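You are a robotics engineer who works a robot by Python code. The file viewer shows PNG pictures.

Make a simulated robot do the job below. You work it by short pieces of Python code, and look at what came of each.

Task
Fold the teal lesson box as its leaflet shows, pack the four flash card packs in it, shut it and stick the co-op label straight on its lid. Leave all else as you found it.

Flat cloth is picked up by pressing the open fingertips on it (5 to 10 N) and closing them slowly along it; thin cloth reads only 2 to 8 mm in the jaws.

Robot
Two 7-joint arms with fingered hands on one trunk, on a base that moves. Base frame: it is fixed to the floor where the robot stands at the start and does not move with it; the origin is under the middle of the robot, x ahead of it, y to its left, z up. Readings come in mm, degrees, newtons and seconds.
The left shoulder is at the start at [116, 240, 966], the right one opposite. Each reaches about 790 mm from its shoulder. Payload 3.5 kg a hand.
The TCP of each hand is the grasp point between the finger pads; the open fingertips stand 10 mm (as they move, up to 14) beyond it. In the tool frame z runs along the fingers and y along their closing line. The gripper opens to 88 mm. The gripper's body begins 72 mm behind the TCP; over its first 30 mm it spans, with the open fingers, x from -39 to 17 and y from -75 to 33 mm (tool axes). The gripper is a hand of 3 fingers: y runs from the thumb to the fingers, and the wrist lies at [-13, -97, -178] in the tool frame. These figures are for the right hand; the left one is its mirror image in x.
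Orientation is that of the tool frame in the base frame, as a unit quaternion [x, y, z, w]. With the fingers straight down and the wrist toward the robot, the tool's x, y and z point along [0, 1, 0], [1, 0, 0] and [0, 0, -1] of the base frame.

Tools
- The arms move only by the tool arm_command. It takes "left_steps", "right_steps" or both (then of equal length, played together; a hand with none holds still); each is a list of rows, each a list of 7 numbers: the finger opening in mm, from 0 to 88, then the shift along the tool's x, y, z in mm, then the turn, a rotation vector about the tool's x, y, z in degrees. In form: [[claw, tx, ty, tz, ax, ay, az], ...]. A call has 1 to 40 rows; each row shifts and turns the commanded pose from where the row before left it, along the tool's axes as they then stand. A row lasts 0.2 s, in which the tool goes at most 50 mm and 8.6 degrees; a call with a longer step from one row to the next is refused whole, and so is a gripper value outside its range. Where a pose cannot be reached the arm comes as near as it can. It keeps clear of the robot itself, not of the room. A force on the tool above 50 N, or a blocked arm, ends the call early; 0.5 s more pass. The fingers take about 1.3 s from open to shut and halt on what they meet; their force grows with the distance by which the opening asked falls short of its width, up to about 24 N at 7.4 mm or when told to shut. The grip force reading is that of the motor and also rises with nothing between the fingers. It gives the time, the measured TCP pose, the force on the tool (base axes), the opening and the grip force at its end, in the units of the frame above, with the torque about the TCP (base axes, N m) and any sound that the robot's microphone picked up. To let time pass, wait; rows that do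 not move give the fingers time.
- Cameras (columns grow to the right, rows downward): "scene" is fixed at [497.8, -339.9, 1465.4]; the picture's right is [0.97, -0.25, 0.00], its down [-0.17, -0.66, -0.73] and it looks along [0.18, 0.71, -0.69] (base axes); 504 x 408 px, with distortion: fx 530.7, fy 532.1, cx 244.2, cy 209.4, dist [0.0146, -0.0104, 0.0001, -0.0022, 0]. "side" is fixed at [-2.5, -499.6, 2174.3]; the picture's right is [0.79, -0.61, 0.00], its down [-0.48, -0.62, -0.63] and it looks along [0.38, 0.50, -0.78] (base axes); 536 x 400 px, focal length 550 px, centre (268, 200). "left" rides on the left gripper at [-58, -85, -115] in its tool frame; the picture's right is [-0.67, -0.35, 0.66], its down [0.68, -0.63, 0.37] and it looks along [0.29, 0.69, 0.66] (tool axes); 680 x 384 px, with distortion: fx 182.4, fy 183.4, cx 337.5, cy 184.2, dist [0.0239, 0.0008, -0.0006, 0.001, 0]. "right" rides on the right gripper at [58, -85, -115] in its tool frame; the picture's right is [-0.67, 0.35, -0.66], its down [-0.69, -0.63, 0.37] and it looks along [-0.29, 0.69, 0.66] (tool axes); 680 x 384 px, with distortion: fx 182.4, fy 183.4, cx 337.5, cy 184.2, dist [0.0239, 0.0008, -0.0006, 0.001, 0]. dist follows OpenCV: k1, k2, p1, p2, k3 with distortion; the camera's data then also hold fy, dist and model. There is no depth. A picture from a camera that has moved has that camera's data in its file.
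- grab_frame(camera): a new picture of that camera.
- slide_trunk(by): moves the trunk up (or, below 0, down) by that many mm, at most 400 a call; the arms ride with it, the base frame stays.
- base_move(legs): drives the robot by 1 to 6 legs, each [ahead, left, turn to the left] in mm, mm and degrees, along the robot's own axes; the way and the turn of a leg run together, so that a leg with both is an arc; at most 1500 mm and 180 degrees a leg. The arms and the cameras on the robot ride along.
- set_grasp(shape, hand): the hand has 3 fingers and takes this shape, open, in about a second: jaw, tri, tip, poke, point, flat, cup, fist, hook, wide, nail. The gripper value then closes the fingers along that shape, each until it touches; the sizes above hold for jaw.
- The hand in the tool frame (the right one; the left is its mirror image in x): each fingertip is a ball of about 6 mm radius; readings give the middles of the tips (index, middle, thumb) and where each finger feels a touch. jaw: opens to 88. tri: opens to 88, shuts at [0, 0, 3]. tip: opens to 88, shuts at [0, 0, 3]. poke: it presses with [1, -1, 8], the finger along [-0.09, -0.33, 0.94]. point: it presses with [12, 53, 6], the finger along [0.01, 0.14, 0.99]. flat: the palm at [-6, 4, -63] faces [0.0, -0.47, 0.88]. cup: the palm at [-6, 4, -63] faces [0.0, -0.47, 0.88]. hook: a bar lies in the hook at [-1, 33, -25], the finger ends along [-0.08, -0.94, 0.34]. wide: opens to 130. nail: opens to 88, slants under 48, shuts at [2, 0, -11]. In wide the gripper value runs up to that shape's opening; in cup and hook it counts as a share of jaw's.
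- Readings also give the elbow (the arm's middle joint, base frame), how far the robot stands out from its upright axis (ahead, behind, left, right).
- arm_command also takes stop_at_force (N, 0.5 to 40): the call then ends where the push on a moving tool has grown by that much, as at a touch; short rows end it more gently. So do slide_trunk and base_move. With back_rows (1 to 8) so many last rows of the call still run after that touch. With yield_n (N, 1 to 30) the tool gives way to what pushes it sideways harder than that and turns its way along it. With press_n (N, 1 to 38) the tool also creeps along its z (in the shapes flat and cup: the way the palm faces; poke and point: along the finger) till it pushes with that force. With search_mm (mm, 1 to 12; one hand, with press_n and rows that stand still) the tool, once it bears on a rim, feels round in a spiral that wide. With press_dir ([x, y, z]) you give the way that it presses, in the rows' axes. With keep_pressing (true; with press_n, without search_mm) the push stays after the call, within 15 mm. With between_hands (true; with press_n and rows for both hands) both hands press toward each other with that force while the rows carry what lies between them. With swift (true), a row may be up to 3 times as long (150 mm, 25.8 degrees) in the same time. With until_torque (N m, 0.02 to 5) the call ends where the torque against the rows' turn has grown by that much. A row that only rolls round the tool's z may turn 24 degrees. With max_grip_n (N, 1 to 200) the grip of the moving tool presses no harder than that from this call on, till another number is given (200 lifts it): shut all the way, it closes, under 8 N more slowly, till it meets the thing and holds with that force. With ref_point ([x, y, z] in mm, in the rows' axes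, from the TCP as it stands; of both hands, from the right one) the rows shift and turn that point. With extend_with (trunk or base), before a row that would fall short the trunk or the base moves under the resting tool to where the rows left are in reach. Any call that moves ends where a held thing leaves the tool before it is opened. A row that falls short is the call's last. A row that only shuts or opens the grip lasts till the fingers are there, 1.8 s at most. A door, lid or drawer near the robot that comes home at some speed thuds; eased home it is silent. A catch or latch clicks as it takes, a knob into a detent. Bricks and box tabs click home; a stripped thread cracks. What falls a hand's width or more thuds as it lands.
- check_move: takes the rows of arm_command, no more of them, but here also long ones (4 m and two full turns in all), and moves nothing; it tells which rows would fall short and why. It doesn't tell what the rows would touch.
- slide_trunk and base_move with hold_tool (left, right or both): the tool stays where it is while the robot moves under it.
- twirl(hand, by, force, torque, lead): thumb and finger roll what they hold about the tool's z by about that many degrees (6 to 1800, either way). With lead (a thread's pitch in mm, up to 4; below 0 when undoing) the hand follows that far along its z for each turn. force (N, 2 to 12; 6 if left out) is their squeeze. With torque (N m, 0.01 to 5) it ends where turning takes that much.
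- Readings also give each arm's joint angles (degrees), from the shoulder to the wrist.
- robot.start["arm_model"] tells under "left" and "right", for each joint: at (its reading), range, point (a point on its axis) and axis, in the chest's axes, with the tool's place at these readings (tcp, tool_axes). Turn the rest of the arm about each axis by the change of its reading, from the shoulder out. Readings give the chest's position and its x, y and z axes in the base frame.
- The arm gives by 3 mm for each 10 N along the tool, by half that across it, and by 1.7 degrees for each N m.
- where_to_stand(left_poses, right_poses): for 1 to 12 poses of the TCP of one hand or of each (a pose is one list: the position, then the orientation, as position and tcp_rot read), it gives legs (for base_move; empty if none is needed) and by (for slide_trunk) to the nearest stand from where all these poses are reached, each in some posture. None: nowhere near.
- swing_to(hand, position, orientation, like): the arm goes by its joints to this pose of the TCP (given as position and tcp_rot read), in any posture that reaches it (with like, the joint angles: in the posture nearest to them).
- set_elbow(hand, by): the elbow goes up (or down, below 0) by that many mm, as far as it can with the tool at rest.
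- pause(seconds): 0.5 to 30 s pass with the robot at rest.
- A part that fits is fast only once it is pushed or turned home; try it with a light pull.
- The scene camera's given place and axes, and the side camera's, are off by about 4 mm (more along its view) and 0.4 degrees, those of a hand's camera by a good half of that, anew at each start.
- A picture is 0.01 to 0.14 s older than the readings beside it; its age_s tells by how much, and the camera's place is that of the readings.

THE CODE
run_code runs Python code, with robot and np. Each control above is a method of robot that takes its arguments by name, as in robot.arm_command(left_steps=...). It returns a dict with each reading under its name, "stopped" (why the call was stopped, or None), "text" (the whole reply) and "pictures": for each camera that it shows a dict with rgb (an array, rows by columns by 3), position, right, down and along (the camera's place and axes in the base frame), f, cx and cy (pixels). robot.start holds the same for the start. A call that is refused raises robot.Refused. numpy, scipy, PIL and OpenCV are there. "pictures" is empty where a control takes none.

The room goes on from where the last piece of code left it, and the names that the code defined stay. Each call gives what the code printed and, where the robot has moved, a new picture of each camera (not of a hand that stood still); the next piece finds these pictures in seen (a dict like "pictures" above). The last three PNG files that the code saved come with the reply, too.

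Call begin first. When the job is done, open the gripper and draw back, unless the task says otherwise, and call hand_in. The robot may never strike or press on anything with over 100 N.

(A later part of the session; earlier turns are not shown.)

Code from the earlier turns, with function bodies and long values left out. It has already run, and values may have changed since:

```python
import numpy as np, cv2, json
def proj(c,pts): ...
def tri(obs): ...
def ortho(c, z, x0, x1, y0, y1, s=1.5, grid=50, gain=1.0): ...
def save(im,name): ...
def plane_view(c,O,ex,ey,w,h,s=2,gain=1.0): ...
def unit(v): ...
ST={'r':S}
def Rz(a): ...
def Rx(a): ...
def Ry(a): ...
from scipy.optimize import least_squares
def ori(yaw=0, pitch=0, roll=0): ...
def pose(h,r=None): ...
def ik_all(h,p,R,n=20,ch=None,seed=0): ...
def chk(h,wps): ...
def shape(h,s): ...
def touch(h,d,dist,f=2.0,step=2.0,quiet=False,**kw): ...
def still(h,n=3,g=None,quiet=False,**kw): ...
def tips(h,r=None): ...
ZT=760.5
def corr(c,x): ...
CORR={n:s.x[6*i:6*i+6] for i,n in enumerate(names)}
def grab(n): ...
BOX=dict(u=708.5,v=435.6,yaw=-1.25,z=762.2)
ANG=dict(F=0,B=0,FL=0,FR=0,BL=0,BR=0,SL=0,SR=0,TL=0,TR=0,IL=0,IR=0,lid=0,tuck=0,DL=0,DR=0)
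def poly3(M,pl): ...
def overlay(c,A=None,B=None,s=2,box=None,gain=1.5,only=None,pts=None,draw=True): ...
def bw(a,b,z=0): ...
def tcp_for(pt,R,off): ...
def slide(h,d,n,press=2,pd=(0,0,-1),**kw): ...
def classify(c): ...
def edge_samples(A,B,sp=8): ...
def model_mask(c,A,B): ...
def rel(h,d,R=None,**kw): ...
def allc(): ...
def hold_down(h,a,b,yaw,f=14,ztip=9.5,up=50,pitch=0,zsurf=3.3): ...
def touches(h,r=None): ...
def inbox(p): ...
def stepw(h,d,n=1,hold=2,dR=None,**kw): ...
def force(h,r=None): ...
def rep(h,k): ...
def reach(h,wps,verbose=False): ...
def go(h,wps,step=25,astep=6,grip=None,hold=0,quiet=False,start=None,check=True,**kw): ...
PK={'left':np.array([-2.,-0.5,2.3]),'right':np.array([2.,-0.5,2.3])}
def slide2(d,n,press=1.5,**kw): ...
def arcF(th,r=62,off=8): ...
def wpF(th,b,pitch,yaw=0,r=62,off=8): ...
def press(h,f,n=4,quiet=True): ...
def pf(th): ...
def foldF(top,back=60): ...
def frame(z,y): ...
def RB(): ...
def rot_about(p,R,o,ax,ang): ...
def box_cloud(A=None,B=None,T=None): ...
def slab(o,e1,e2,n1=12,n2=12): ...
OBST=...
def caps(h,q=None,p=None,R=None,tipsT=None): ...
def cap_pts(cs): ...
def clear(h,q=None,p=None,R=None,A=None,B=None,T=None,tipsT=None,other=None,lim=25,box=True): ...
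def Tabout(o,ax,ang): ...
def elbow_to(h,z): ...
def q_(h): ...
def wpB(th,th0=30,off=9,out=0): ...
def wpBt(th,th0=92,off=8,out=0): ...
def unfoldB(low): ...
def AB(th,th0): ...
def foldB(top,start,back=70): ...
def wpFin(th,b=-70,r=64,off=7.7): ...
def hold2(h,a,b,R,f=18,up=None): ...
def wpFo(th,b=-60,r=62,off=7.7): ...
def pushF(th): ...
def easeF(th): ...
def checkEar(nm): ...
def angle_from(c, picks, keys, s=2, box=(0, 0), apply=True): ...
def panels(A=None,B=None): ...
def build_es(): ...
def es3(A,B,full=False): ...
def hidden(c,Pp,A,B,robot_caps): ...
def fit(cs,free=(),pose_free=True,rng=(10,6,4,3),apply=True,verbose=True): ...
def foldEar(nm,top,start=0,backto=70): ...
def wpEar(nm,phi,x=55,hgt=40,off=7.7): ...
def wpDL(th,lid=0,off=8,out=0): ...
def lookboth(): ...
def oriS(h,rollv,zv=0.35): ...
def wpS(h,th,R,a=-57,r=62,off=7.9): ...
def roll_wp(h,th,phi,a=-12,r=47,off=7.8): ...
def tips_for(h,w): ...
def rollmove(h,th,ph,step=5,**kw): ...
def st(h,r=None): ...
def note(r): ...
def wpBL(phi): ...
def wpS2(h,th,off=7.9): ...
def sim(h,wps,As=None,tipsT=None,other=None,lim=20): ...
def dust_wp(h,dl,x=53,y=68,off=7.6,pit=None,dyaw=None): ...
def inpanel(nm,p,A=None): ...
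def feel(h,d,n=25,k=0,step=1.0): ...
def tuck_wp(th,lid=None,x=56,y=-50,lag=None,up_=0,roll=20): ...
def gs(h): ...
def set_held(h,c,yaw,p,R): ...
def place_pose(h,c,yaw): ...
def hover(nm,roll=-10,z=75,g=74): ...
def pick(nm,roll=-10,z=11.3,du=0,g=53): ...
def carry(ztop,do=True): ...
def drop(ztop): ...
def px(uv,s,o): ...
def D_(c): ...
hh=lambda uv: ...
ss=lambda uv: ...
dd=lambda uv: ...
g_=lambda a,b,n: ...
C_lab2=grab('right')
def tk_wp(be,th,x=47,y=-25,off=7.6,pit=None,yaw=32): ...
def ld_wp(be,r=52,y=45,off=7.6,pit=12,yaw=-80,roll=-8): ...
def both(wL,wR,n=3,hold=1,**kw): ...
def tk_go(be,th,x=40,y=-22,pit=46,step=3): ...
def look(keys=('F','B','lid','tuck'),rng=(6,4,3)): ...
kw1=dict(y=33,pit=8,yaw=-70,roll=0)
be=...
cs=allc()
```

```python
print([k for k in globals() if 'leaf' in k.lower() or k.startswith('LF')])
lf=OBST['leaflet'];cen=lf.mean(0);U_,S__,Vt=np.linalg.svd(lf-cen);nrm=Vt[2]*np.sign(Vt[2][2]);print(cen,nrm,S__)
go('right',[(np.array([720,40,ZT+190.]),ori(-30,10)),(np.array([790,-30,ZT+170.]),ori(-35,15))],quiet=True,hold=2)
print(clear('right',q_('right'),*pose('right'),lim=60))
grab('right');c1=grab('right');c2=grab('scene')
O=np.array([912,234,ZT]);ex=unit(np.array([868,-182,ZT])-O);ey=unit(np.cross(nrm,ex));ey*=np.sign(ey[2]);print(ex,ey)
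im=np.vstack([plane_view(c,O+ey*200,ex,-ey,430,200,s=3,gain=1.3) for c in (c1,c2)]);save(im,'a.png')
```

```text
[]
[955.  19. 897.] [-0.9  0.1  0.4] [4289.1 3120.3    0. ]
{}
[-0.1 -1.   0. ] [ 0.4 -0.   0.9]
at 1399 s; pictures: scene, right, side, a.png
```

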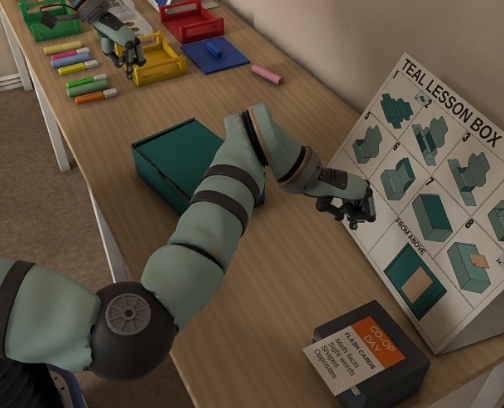

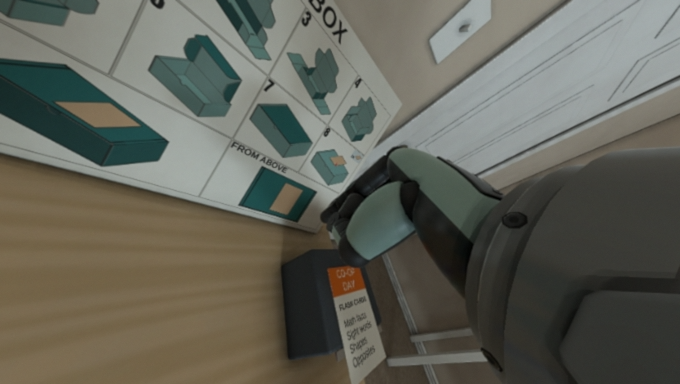

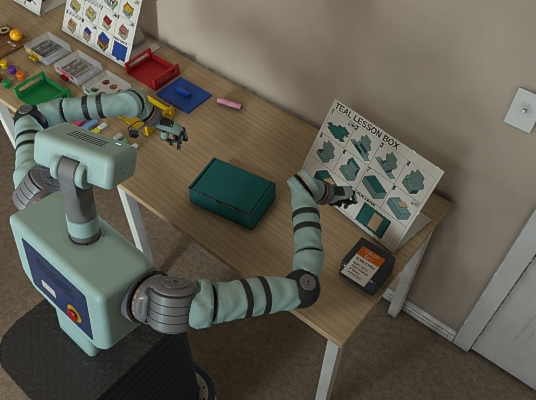

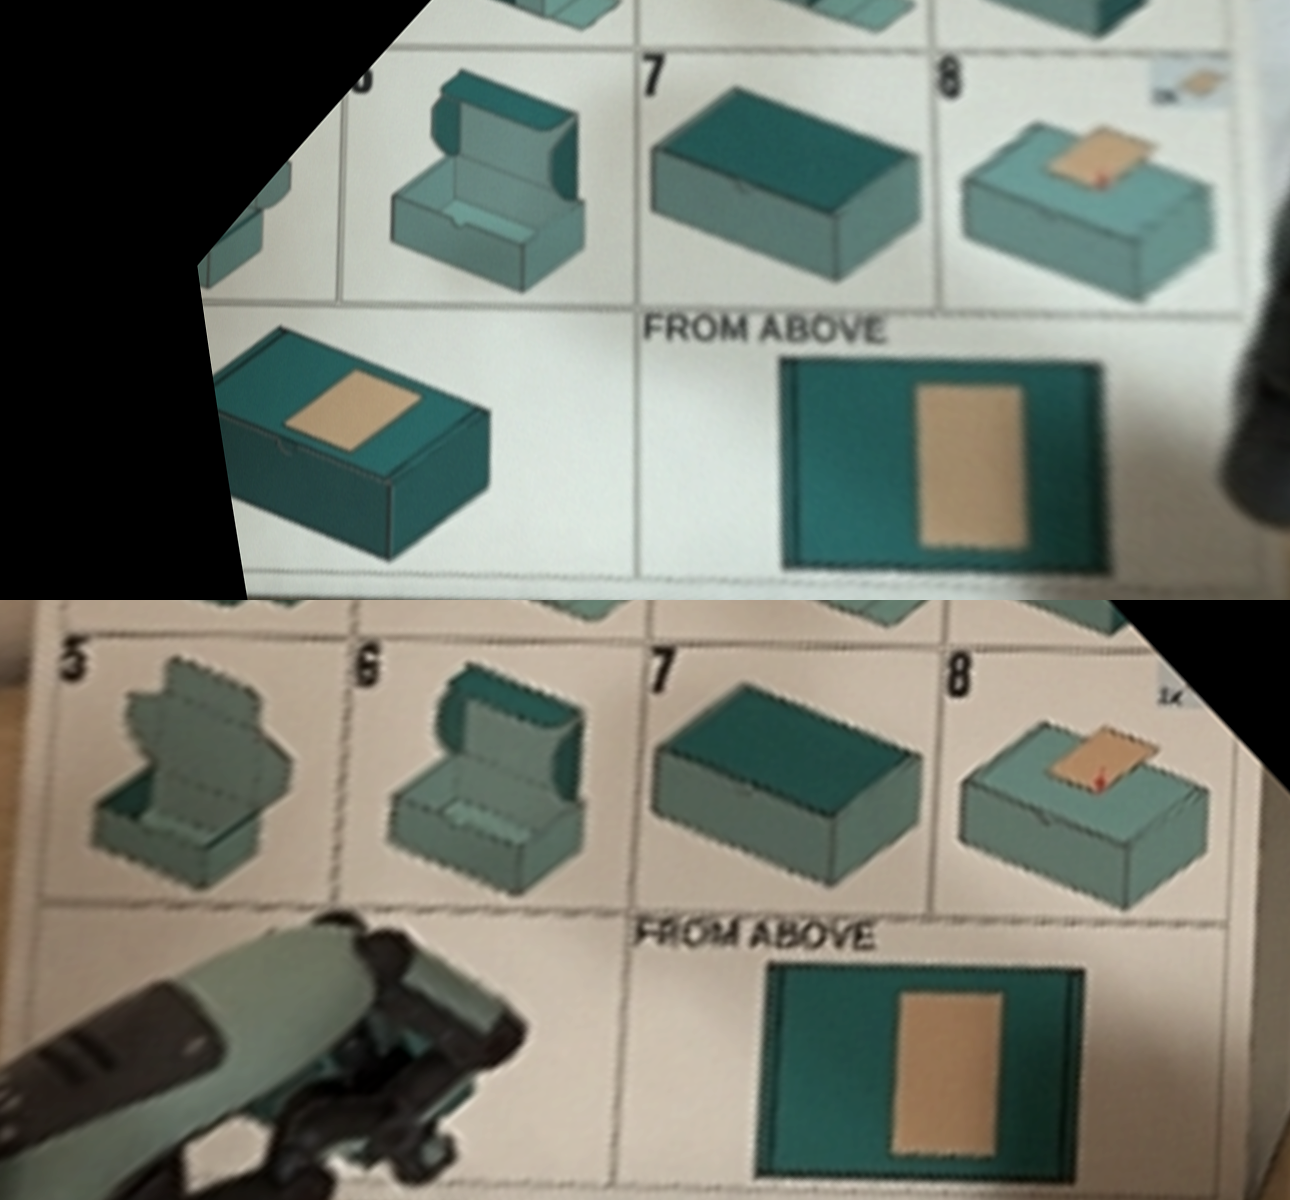

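```python
go('right',[(np.array([720,20,ZT+200.]),ori(-20,10)),(np.array([700,-130,ZT+175.]),ori(45,-5))],quiet=True,hold=2)
grab('right');c3=grab('right');c4=grab('scene')
im=np.hstack([ortho(c,ZT+76,630,820,-230,-80,s=2.4,grid=20,gain=1.2) for c in (c1,c3,C_lab2,c2)]);save(im,'a.png')
```

```text
at 1403 s; pictures: scene, right, side, a.png
```

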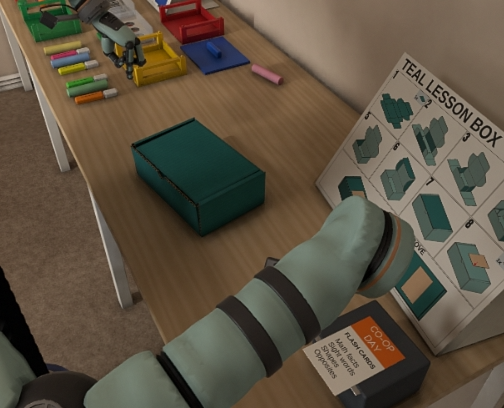

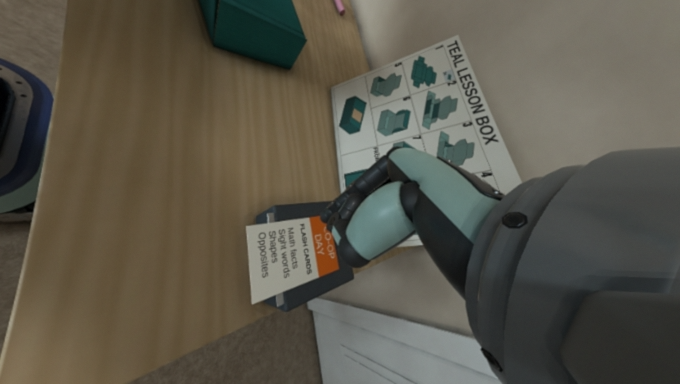

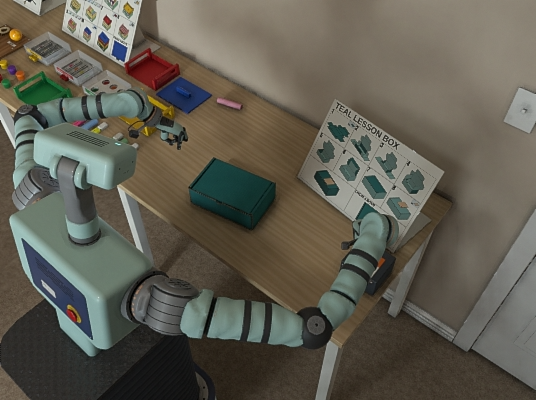

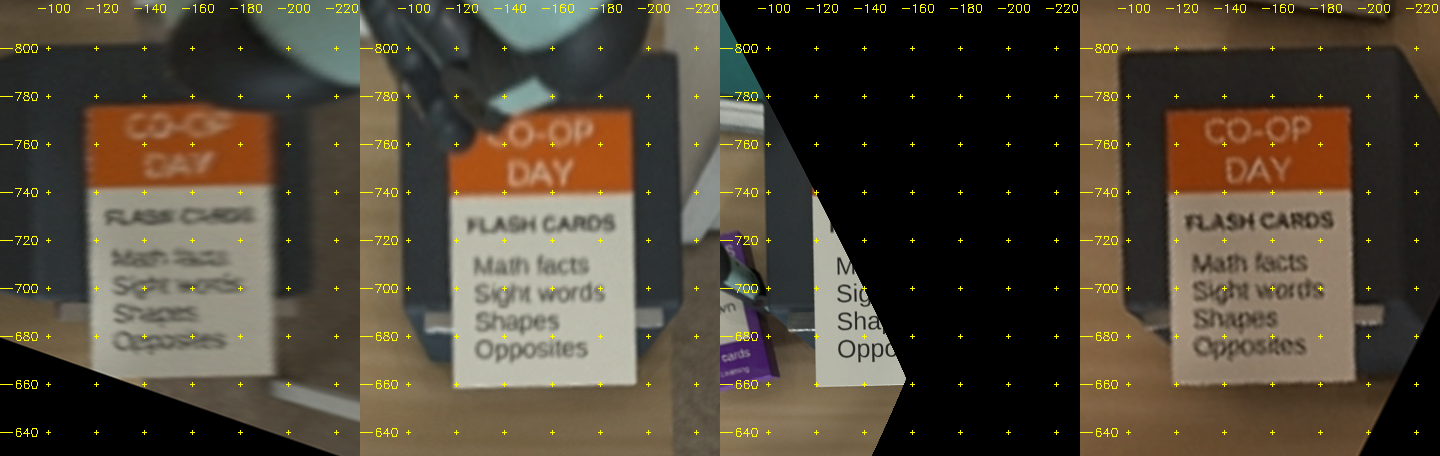

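```python
LAB=dict(u=717.5,v=-156.3,z=ZT+76,yaw=1.0,L=115,W=76)
ub,vb=RB()[:,0],RB()[:,1]
Rf=ori(BOX['yaw']+25,45)
go('right',[(np.array([640,0,ZT+190.]),ori(35,15)),(bw(-115,-80,130),Rf),(tcp_for(bw(-100,-30,64),Rf,PK['right']),Rf)],quiet=True)
ANG.update(B=92.2,lid=89.5)
kw1=dict(y=35,pit=8,yaw=-70,roll=0)
go('left',[ld_wp(89.5,r=100,off=50,**kw1),ld_wp(89.5,r=100,off=13,**kw1)],quiet=True,hold=1)
touch('left',(0,0,-1),12,2.5,1.0,quiet=True);rep('left',0)
t=feel('right',ub,n=20)
for i in range(5):
    stepw('right',ub*1.5,1,2);rep('right',0)
    if np.linalg.norm(force('right')[:2])>2.6: break
rep('left',0)
```

```text
tip [-28.3  31.4  83.1] tcp [-26.7  33.2  85.1] F [-0.2  0.   1.2] w 0.0 touch [-29.4  28.3  76.2] stopped in row 11 (left hand): the force on the tool changed by as much as was asked; the commanded pose now lies on the row's line, as far along as the tool got
touch after 11 [array([-80.8, -30.7,  64. ]), None, None] tip [-88.1 -28.6  67.8] F [-0.6 -0.6  0.3]
tip [-85.  -28.2  65.9] tcp [-86.6 -31.7  68.5] F [-1.2 -0.6 -0.1] w 0.0 touch [-79.  -32.2  64.4] 
tip [-83.4 -29.3  66.8] tcp [-85.1 -31.9  67.8] F [-1.  -0.2  0.4] w 0.0 touch [-77.  -32.3  63.7] 
tip [-81.1 -28.1  67.2] tcp [-82.8 -30.7  68.2] F [-1.   0.4  0.2] w 0.0 touch None 
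tip [-80.  -28.3  68.2] tcp [-80.8 -30.6  68.9] F [-0.4 -0.2 -0.2] w 0.0 touch None 
tip [-78.7 -29.3  65.9] tcp [-79.5 -31.6  66.6] F [-0.7  0.3 -0.1] w 0.0 touch None 
tip [-29.5  35.6  81.5] tcp [-27.   34.7  84. ] F [ 0.1  0.2 -0.2] w 0.0 touch None
at 1424 s; pictures: scene, right, left, side
```

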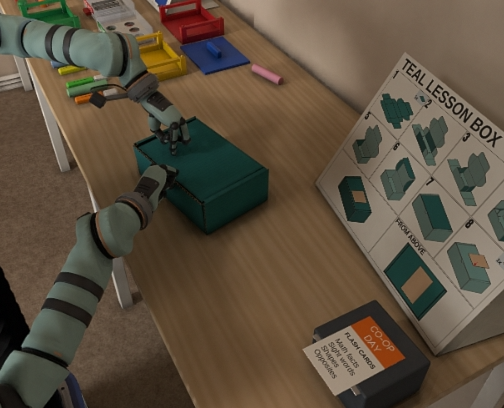

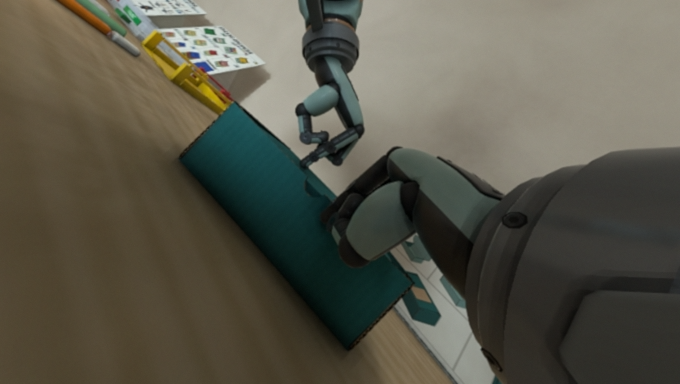

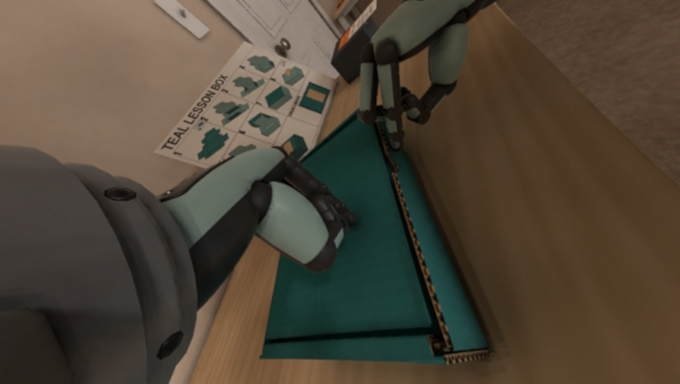

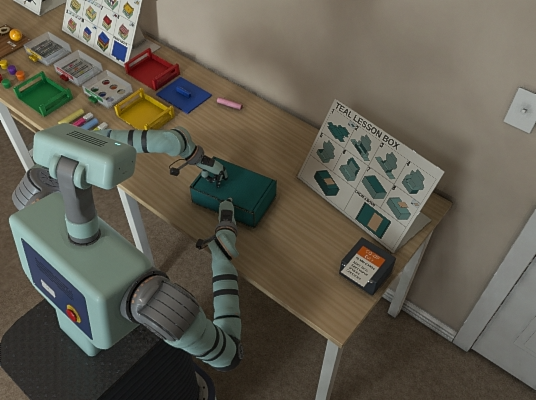

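```python
stepw('right',-ub*6,2,1)
touch('left',(0,0,-1),5,2.5,0.7,quiet=True);press('left',7);rep('left',0)
BOX['u']+=5
allc();cs=allc();fit(cs,['F','B'],rng=(6,4,3))
t=feel('right',ub,n=14)
for i in range(7):
    stepw('right',ub*1.2,1,2);rep('right',0)
    if np.linalg.norm(force('right')[:2])>3.2: break
rep('left',0)
allc();cs=allc();fit(cs,['F','B'],rng=(6,4,3))
save(overlay(cs[0],s=3,box=(240,90,540,384),gain=2.2,draw=False),'c.png')
```

```text
tip [-29.4  34.4  81.5] tcp [-26.9  34.3  83.6] F [-0.3  1.   5.7] w 0.0 touch [-29.3  28.8  76.3] 
fit u 703.9(0.2) v 334.9(0.3) yaw 13.1(0.1) F 85.7(0.3) B 93.8(0.1) n [80, 111, 167, 166] med 0.47
touch after 8 [array([-80.5, -28.2,  63.5]), None, None] tip [-86.5 -26.4  66. ] F [-0.7  0.4  0.4]
tip [-87.5 -26.8  66.9] tcp [-86.2 -28.5  69.6] F [-2.1 -0.4  0.2] w 0.0 touch [-79.8 -27.9  66.3] 
tip [-83.1 -26.6  66. ] tcp [-84.7 -29.2  68.4] F [-2.8 -0.6 -0.1] w 0.0 touch [-76.3 -28.9  64.2] 
tip [-83.6 -26.4  68.6] tcp [-83.8 -29.4  69.9] F [-3.6 -1.8 -0.1] w 0.0 touch [-76.  -28.8  66. ] 
tip [-35.   31.9  81. ] tcp [-33.4  34.4  84.2] F [0.8 1.3 6.9] w 0.0 touch [-36.   28.1  75.8] 
fit u 704.8(0.2) v 334.9(0.2) yaw 13.4(0.1) F 88.4(0.6) B 93.8(0.1) n [66, 104, 182, 156] med 0.43
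at 1435 s; pictures: scene, right, side, c.png
```

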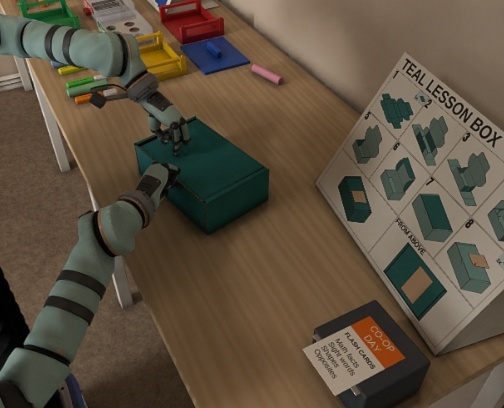

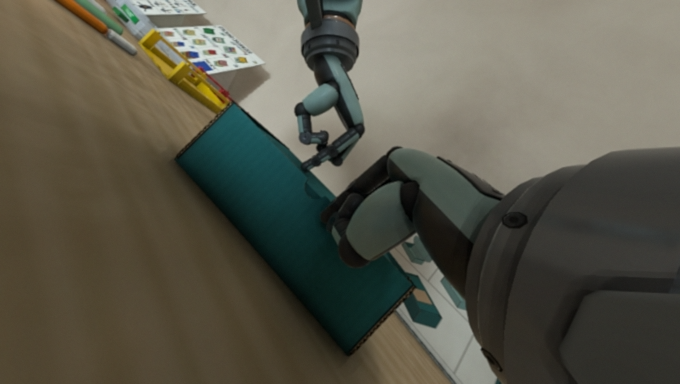

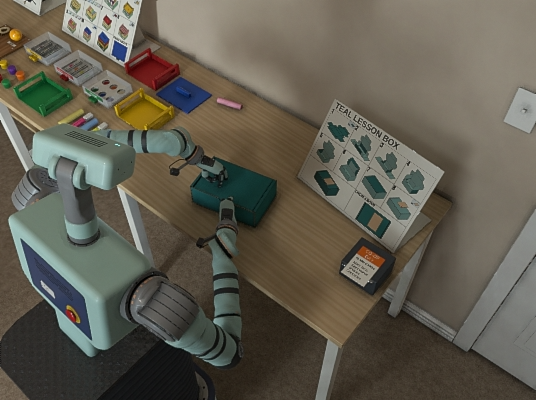

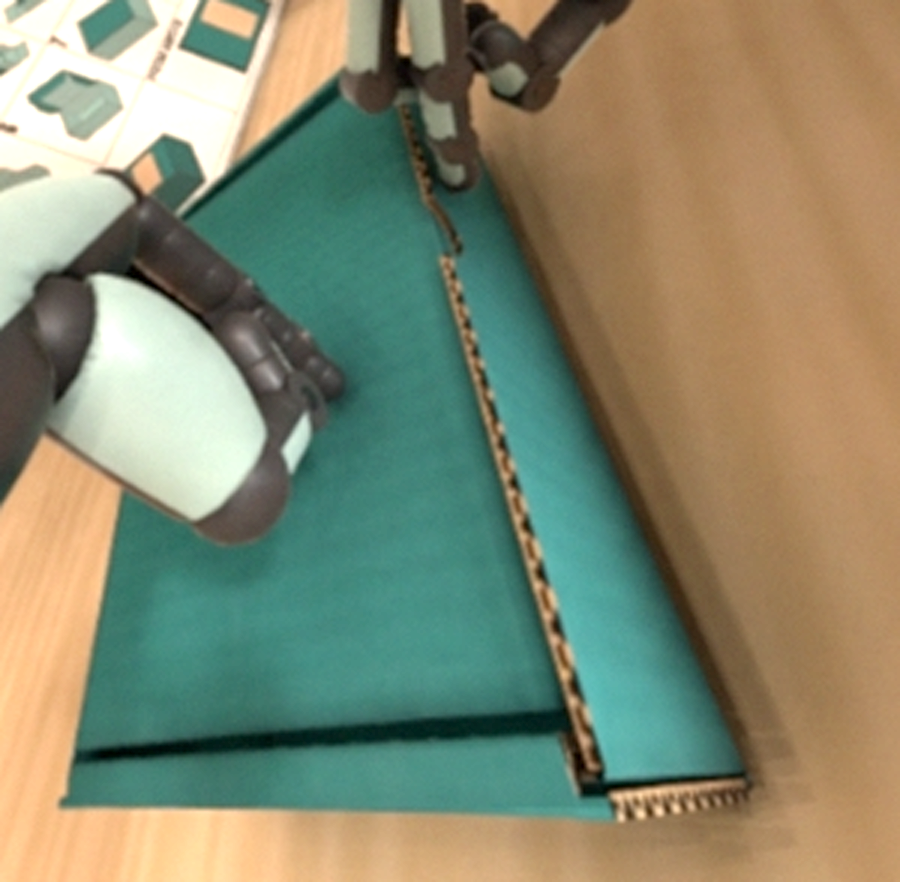

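```python
stepw('right',-ub*12,4,1)
go('right',[(bw(-115,-90,140),Rf),(np.array([620,0,ZT+260.]),ori(25,35))],quiet=True)
go('left',[(pose('left')[0]+[0,0,45],pose('left')[1]),(bw(-20,170,200),ori(-45,5))],quiet=True,hold=2)
shape('right','jaw');still('right',1,g=30,quiet=True)
ANG.update(F=87,B=92)
allc();cs=allc();fit(cs,['F','B'],rng=(6,4,3))
def flip(yaw,dip,roll=0):
    # fingers below, thumb on top; tool z points along yaw, dipping by dip
    z=Rz(yaw)@np.array([np.cos(np.radians(dip)),0,-np.sin(np.radians(dip))]);y=Rz(yaw)@np.array([-np.sin(np.radians(dip)),0,-np.cos(np.radians(dip))])
    return np.stack([np.cross(y,z),y,z],1)@Rz(roll)
for nm,p,R in (('disp',np.array([670,-156,ZT+76]),flip(1,0)),('box',bw(-45,-19,112),flip(BOX['yaw'],18)),('air',np.array([660,-20,ZT+280]),flip(5,20))):
    print(nm)
    for m,q,e in ik_all('right',p,R,n=24)[:5]: print('  ',round(m),q.round(),e.round())
print(q_('right'))
```

```text
[[5.1, 44.8, 3.5], [-9.1, 46.5, 3.4], [-0.1, -49.1, 1.9]] 79.7
fit u 703.3(0.2) v 333.5(0.2) yaw 13.1(0.1) F 88.6(0.2) B 90.9(0.3) n [145, 158, 160, 214] med 0.52
disp
   38 [  20.   75.  -33.  106.   32.  -38. -110.] [ 246. -261. 1027.]
   37 [ 32.  82. -52. 107.  21. -35. -91.] [ 269. -265. 1070.]
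   37 [ 44.  86. -68. 107.  13. -33. -78.] [ 285. -263. 1096.]
   37 [ 63.  87. -92. 107.   3. -34. -61.] [ 308. -255. 1126.]
   33 [  10.   55.   -8.  105.   45.  -50. -139.] [ 214. -221.  938.]
box
   48 [ 88.  26. -84.  96.  70. -86. -70.] [ 492.    7. 1080.]
   40 [ 109.   24. -107.   96.   73.  -65.  -61.] [ 494.   45. 1174.]
   25 [ 121.   18. -122.   96. -132.   50.   98.] [ 478.   90. 1224.]
   21 [  48.   -2.  -34.   95.   40. -117. -105.] [374.  79. 889.]
   17 [ 103.   25. -100.   96. -147.   72.   77.] [ 497.   30. 1149.]
air
   25 [  54.   65.  -19.  119.  103. -118.  -96.] [ 364. -216. 1059.]
   24 [  67.   80.  -40.  120. -137.   96.   22.] [ 346. -236. 1134.]
   23 [  79.   85.  -56.  121.  100.  -86. -102.] [ 339. -236. 1173.]
   23 [ 121.   88. -108.  121. -118.   64.   41.] [ 327. -217. 1255.]
   23 [ 116.   88. -102.  121.   97.  -66. -104.] [ 328. -220. 1248.]
[ 17.4  71.8   1.7 130.1  64.9 -47.7  41.3]
at 1446 s; pictures: scene, right, left, side
```

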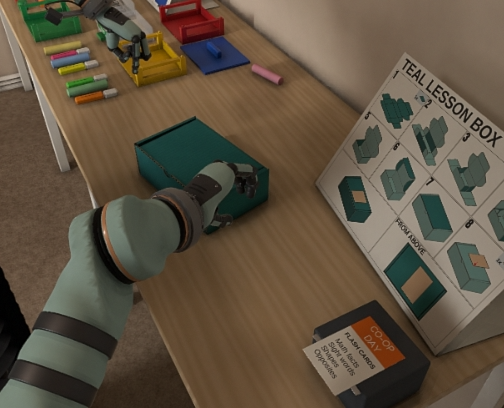

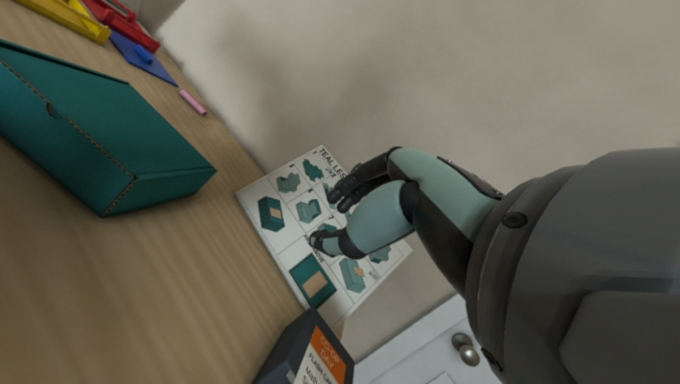

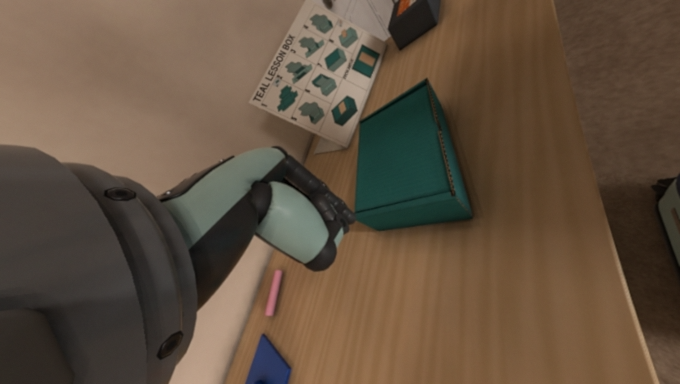

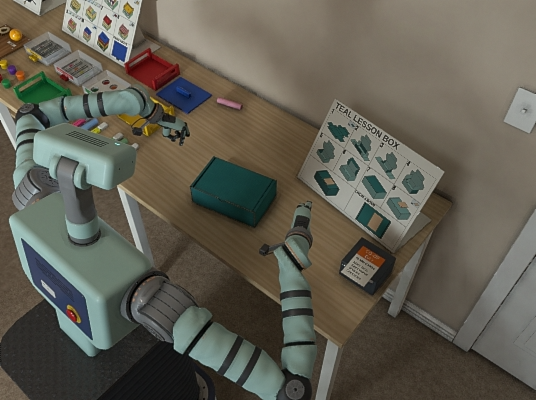

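```python
h='right'
print(np.abs(flip(25,55,180)-ori(25,35)).max())
wr=[(np.array([680,-20,ZT+250.]),flip(18,40,135)),(np.array([690,-50,ZT+230.]),flip(12,30,90)),(np.array([680,-100,ZT+200.]),flip(6,18,45)),(np.array([660,-150,ZT+170.]),flip(1,8,0)),(np.array([630,-156,ZT+90.]),flip(1,0,0)),(np.array([635,-156,ZT+76.]),flip(1,0,0)),(np.array([668,-156,ZT+76.]),flip(1,0,0))]
sim(h,wr,None,None,lim=40);chk(h,wr)
```

```text
1.6653345369377348e-16
0 2/4 [-130. -322.  256.] q [ 23  80 -10 119  78 -23   0] e 0.0 {}
0 4/4 [-103. -339.  250.] q [ 27  68  -7 107 116 -35 -58] e 0.0 {}
1 2/4 [-101. -355.  240.] q [ 29  60   0 101 120 -57 -75] e 0.0 {}
1 4/4 [-100. -371.  230.] q [ 32  56   3  97 120 -74 -89] e 0.0 {}
2 2/4 [-110. -394.  215.] q [  30   56    5   99  114  -83 -101] e 0.0 {}
2 4/4 [-121. -417.  200.] q [  27   56    7  103  105  -86 -115] e 0.0 {}
3 2/4 [-136. -439.  185.] q [  22   58    5  110   89  -85 -123] e 0.0 {}
3 4/4 [-152. -461.  170.] q [  16   63    1  115   69  -78 -130] e 0.0 {}
4 2/2 [-182. -460.   90.] q [   2   62   -6  114   43  -49 -131] e 0.0 {'fing': ('label', 20), 'thumb': ('label', 36)}
5 1/1 [-177. -461.   76.] q [   4   65  -12  112   38  -45 -126] e 0.0 {'fing': ('label', 23), 'thumb': ('label', 23)}
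6 1/1 [-145. -469.   76.] q [  13   67  -20  106   38  -43 -123] e 0.0 {'fing': ('label', 13), 'thumb': ('label', 13)}
every row is in reach
right fingertips at the last pose, as now bent (base frame): [[690.0, -18.0, 817.0], [688.0, -5.0, 816.0], [689.0, -13.0, 858.0]]
at 1446 s; pictures: scene, side
```

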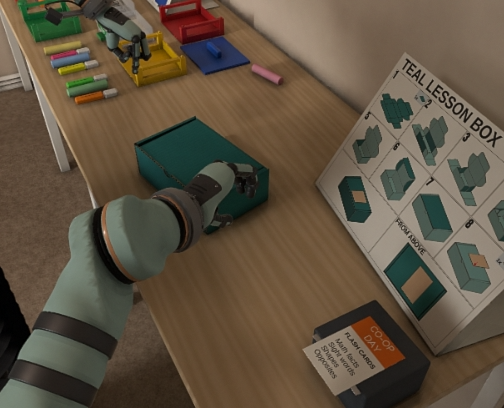

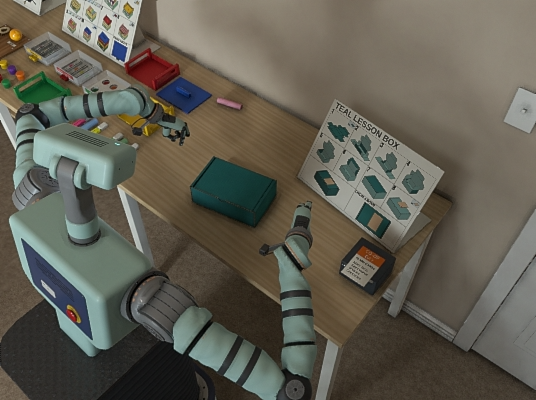

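```python
go(h,wr[:6],grip=24,step=22,hold=2)
grab('right');c=grab('right')
pts=np.array([[660,-118.8,ZT+76],[661.3,-194.8,ZT+76],[775,-117,ZT+76],[776,-193,ZT+76]])
save(overlay(c,s=2,draw=False,pts=pts,gain=1.3),'a.png');print(tips(h)-[0,0,ZT])
```

```text
R [ 633.7 -158.3  836.8] ypr [-50.4 -89.9 128.4] F [ 0.3  0.3 -0.2] w 22.8 g 0.1 q [   2   57   -5  112   43  -48 -136]
[[ 636.3 -163.9   58.4]
 [ 636.8 -149.    58. ]
 [ 636.6 -158.4   94.6]]
at 1454 s; pictures: scene, right, side, a.png
```

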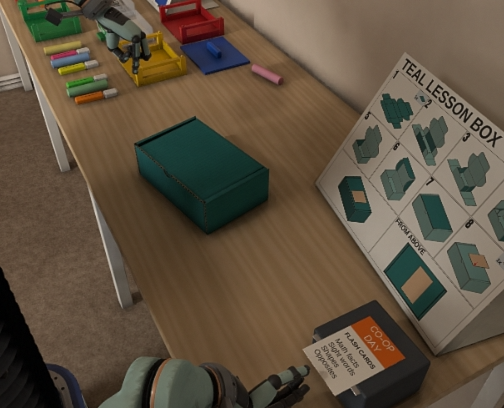

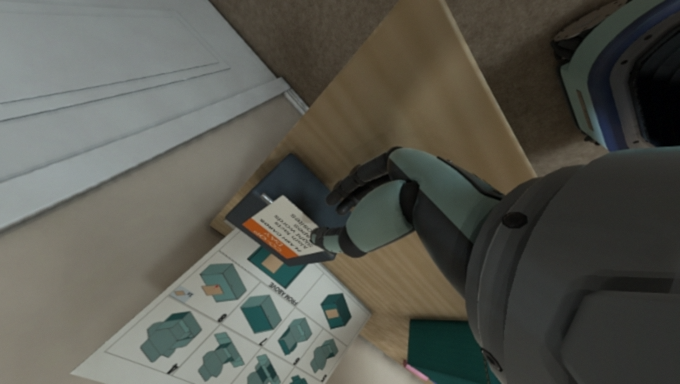

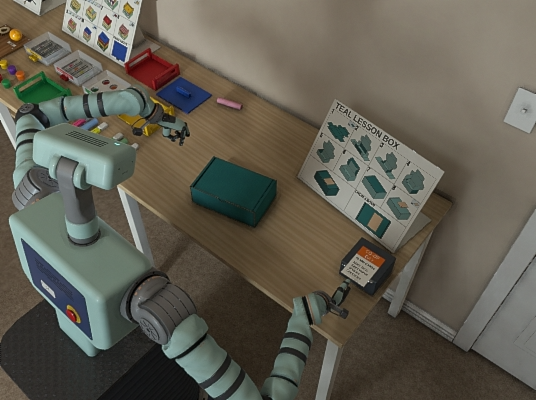

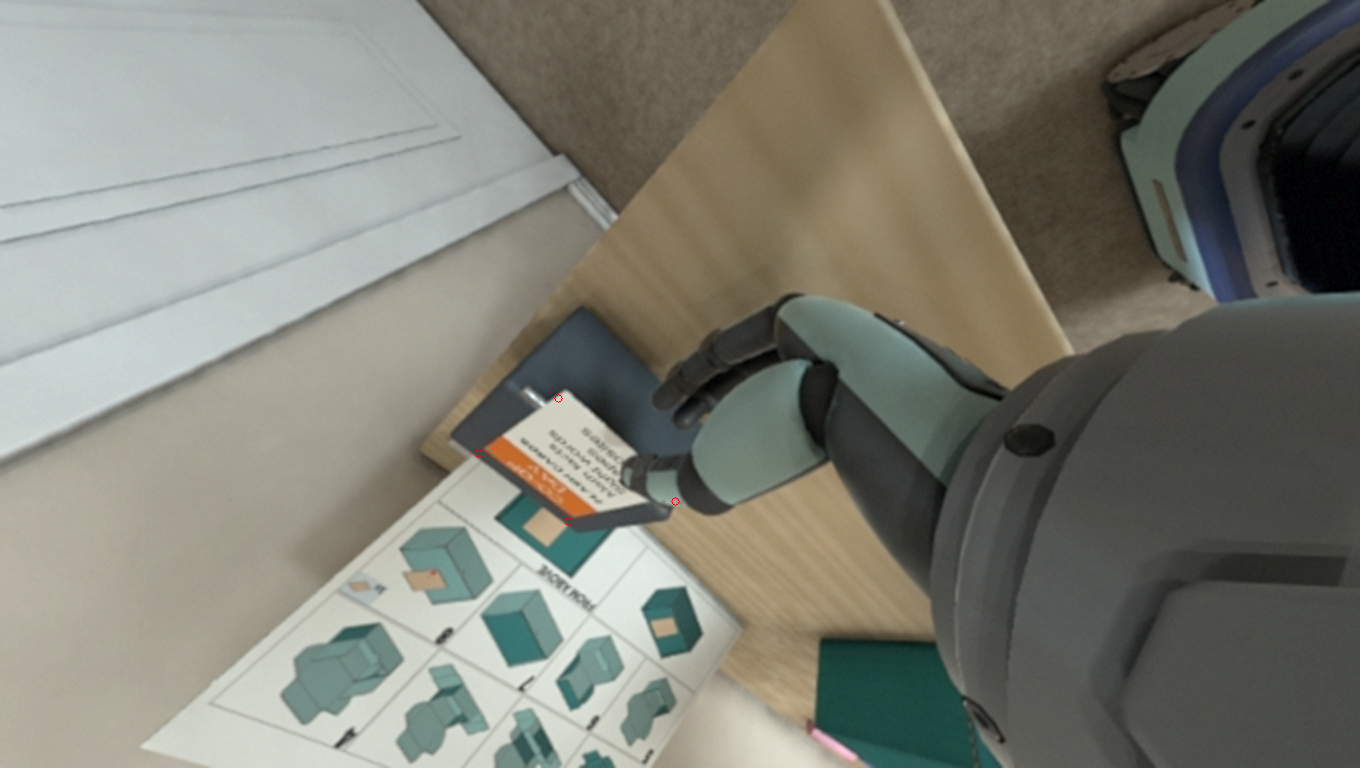

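```python
c5=c
save(overlay(c5,s=6,box=(220,170,360,280),draw=False,gain=1.3),'a.png');save(overlay(c3,s=6,box=(230,190,370,320),draw=False,gain=1.3),'b.png');save(overlay(c2,s=6,box=(290,300,430,408),draw=False,gain=1.3),'c.png')
```

```text
at 1454 s; pictures: a.png, b.png, c.png
```

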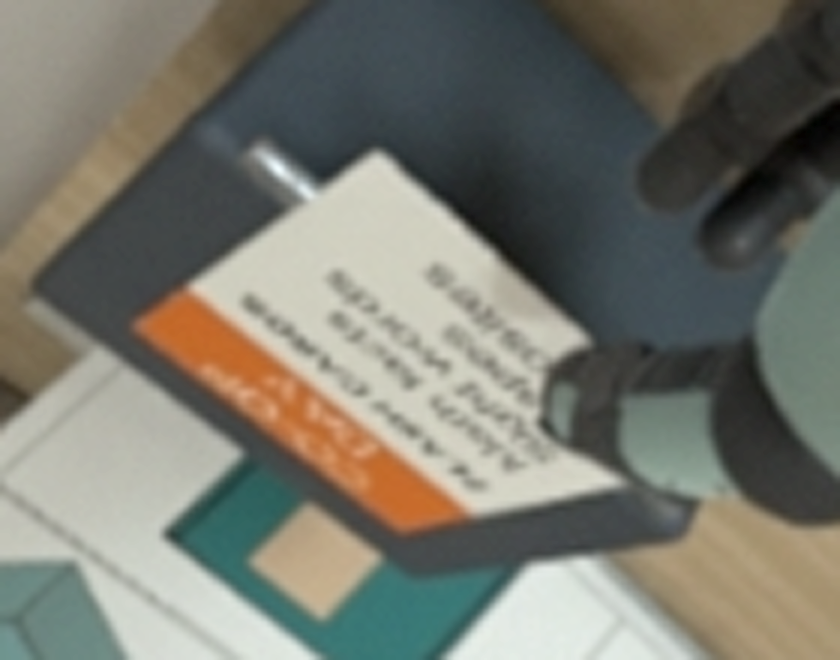

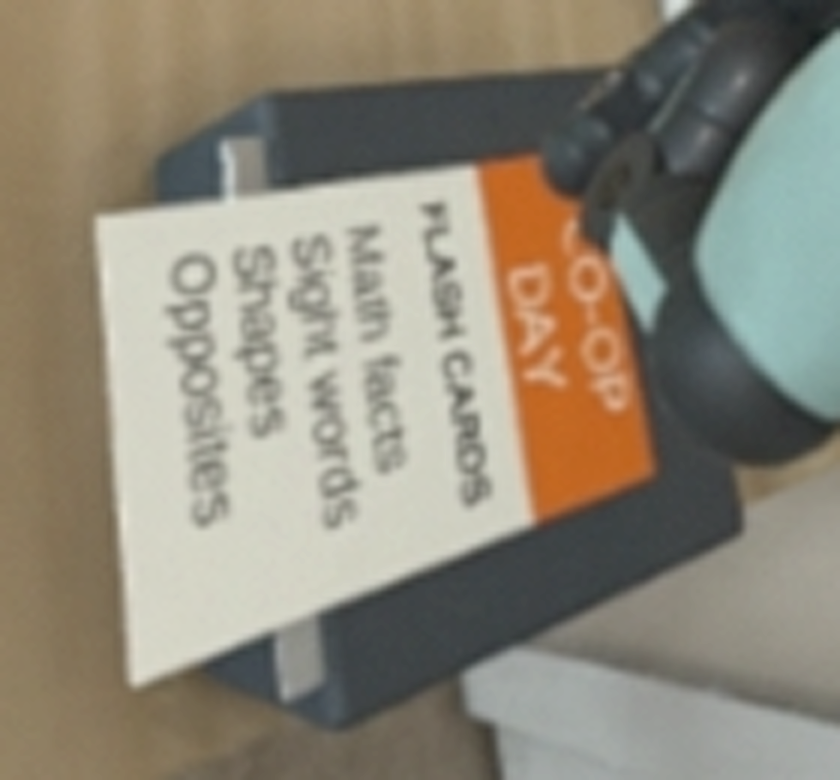

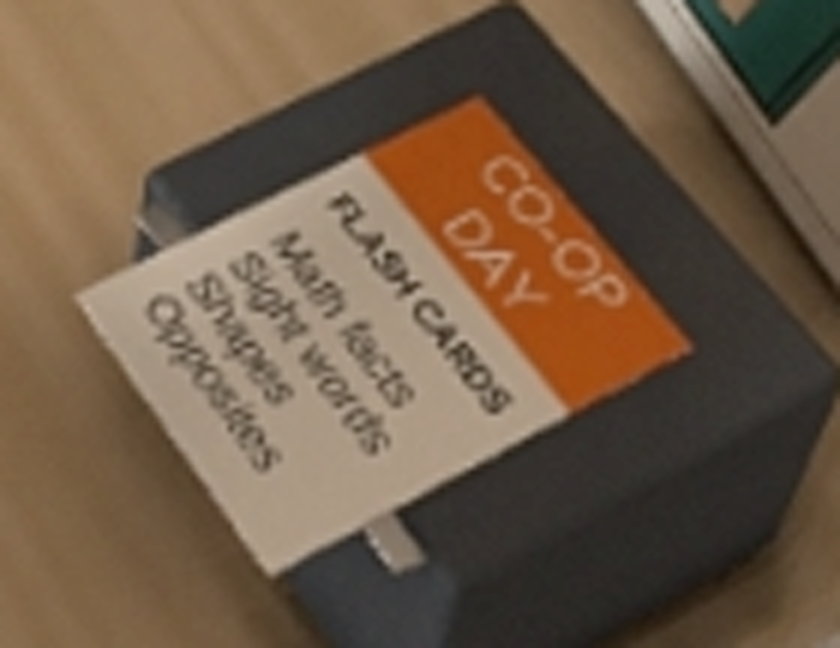

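```python
A5=lambda uv:(c5,px(uv,6,(220,170)));A3=lambda uv:(c3,px(uv,6,(230,190)));A2=lambda uv:(c2,px(uv,6,(290,300)))
for nm,obs in (('NR',[A5((380,147)),A3((132,690)),A2((272,579))]),('FR',[A5((133,327)),A3((657,470)),A2((694,351))]),('FL',[A5((400,536)),A2((480,93))]),('NL',[A3((95,215)),A2((75,298)),(C_lab2,(215.5,226))]),('oR',[A5((186,286)),A3((535,524)),A2((571,413))]),('oL',[A5((473,517)),A3((476,163)),A2((364,154))])):
    p,e=tri(obs);print(nm,(p-[0,0,ZT]).round(1),e,'first two',(tri(obs[:2])[0]-[0,0,ZT]).round(1))
print(CORR)
```

```text
NR [ 661.7 -195.2   71.3] [1.4, 1.5, 2.0] first two [ 661.  -195.8   70.6]
FR [ 777.2 -192.4   72. ] [0.7, 0.8, 0.9] first two [ 778.4 -192.9   71.1]
FL [ 776.5 -114.1   72. ] [0.4, 0.4] first two [ 776.5 -114.1   72. ]
NL [ 659.2 -119.1   75.1] [0.8, 0.7, 0.5] first two [ 659.1 -118.9   75.3]
oR [ 742.1 -193.5   72.6] [1.2, 1.2, 1.8] first two [ 742.5 -194.3   71.5]
oL [ 741.2 -116.2   72.1] [0.3, 0.6, 0.8] first two [ 740.8 -116.6   72. ]
{'left': array([-0.7,  1.7,  4.7, -0.2,  0. ,  0. ]), 'right': array([ 1.3, -0.7, -1. ,  0.2,  0.2,  0.1]), 'scene': array([-0.1,  1.4, -0.8, -0.1, -0.1, -0.5]), 'side': array([ 1.3,  0. , -0.3, -0.1, -0.3,  0.1])}
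at 1454 s; pictures: none, as the robot has not moved
```

```python
LP={'NL':(-57.5,38),'NR':(-57.5,-38),'FL':(57.5,38),'FR':(57.5,-38),'oL':(23,38),'oR':(23,-38)}
def pnp(c,picks,x0,free6=False):
    def P(x): 
        R=Rz(x[3])@(Ry(x[4])@Rx(x[5]) if free6 else np.eye(3));return np.array([x[:3]+R@np.r_[LP[k],0] for k in picks])
    o=least_squares(lambda x:(proj(c,P(x))-np.array(list(picks.values()))).ravel(),x0);return o.x,o.fun.round(1)
x,res=pnp(c5,{'NR':A5((380,147))[1],'FR':A5((133,327))[1],'FL':A5((400,536))[1],'oR':A5((186,286))[1],'oL':A5((473,517))[1]},np.array([718,-156,ZT+73,1.]));print(x-[0,0,ZT,0],res)
x3,res=pnp(c3,{'NR':A3((132,690))[1],'FR':A3((657,470))[1],'NL':A3((95,215))[1],'oR':A3((535,524))[1],'oL':A3((476,163))[1]},np.array([718,-156,ZT+73,1.]));print(x3-[0,0,ZT,0],res)
x2,res=pnp(c2,{'NR':A2((272,579))[1],'FR':A2((694,351))[1],'NL':A2((75,298))[1],'FL':A2((480,93))[1],'oR':A2((571,413))[1],'oL':A2((364,154))[1]},np.array([718,-156,ZT+73,1.]));print(x2-[0,0,ZT,0],res)
```

```text
[ 712.4 -156.8   73.8    1. ] [-0.2  0.3 -0.4 -0.1  0.  -0.5  0.   0.1  0.7  0. ]
[ 716.4 -155.9   76.3    1.2] [-0.3 -0.2  0.1  0.3 -0.1  0.3  0.2 -0.5  0.2  0.1]
[ 718.6 -154.8   73.7    1.4] [-0.3 -0.1  0.1 -0.7 -0.2  0.1  0.2  0.6  0.2  0.1 -0.1  0.1]
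at 1454 s; pictures: none, as the robot has not moved
```

```python
Rl=flip(1.1,0)
go(h,[(np.array([640,-156,ZT+74.]),Rl)],quiet=True,hold=1)
go(h,[(np.array([666.5,-155.5,ZT+74.]),Rl)],step=4,stop_at_force=2,quiet=True,hold=2);gs(h)
for g in (12,6):
    still(h,2,g=g,quiet=True);gs(h);print((tips(h)-[0,0,ZT]).round(1).tolist())
grab('right');c=grab('right');save(overlay(c,s=5,box=(210,140,400,290),draw=False,gain=1.3),'a.png')
```

```text
tcp [ 666.4 -156.    74.4] F [ 0.1 -0.2  0.2] w 22.8 g 0.2 [None, None, None] 
tcp [ 666.5 -155.7   74.8] F [-0.   0.1  0.2] w 10.1 g 0.0 [None, None, None] 
[[668.9, -161.4, 63.4], [669.5, -146.7, 63.0], [669.7, -155.6, 87.7]]
tcp [ 666.5 -155.8   74.6] F [ 0.2 -0.   0.3] w 5.1 g 0.0 [None, None, None] 
[[670.0, -160.5, 65.3], [669.1, -146.4, 65.9], [669.4, -156.1, 85.2]]
at 1459 s; pictures: scene, right, side, a.png
```

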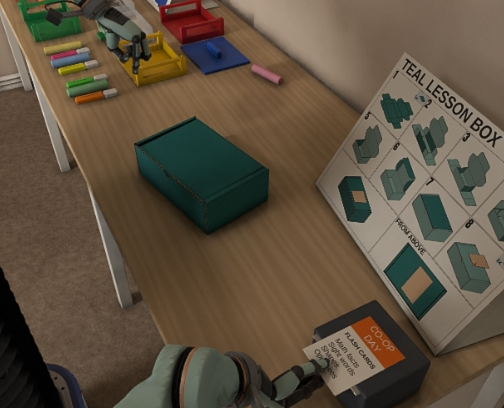

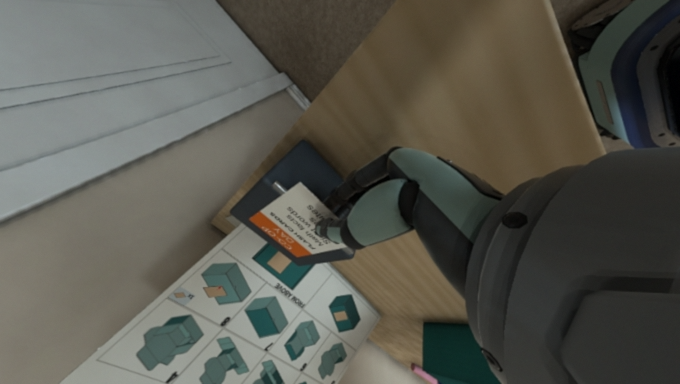

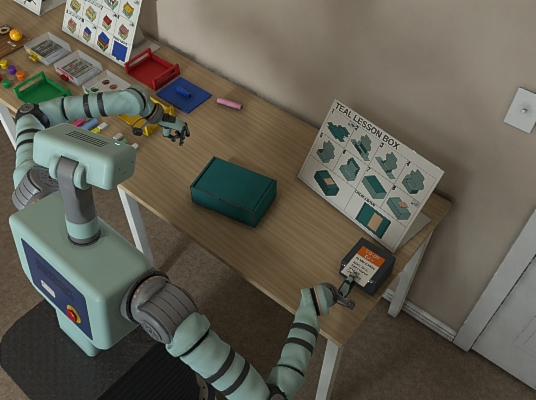

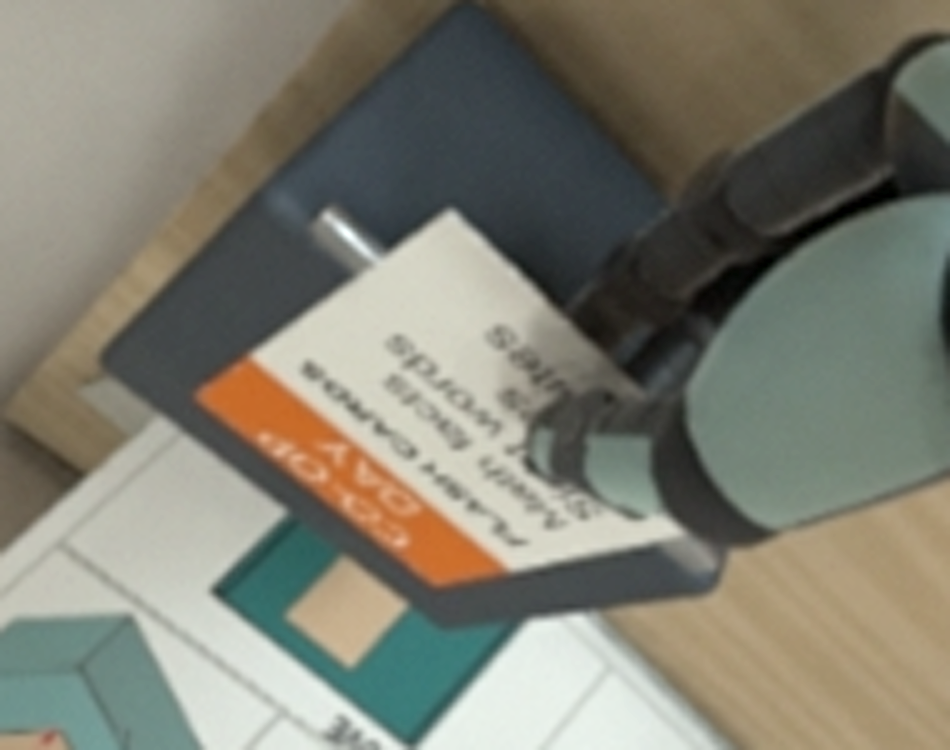

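```python
still(h,3,g=0,quiet=True);gs(h);print((tips(h)-[0,0,ZT]).round(1).tolist())
still(h,4,quiet=True);print([l for l in ST['r']['text'].split('\n') if 'right_mean' in l or 'right_moment' in l])
P_GRIP=pose(h)
grab('right');c=grab('right');save(overlay(c,s=5,box=(210,140,400,290),draw=False,gain=1.3),'a.png')
```

```text
tcp [ 666.4 -155.7   74.9] F [-0.2  0.1  0.1] w 0.1 g 24.0 [array([ 669.5, -160.8,   75.4]), array([ 668.1, -150.3,   74.7]), array([ 670.2, -155.2,   75.7])] 
[[669.5, -160.5, 72.7], [669.7, -150.2, 70.9], [668.7, -156.2, 78.8]]
['right_mean force: [0.04, 0.03, 0.24]', 'right_moment: [0.0, 0.02, -0.01]']
at 1461 s; pictures: scene, right, side, a.png
```

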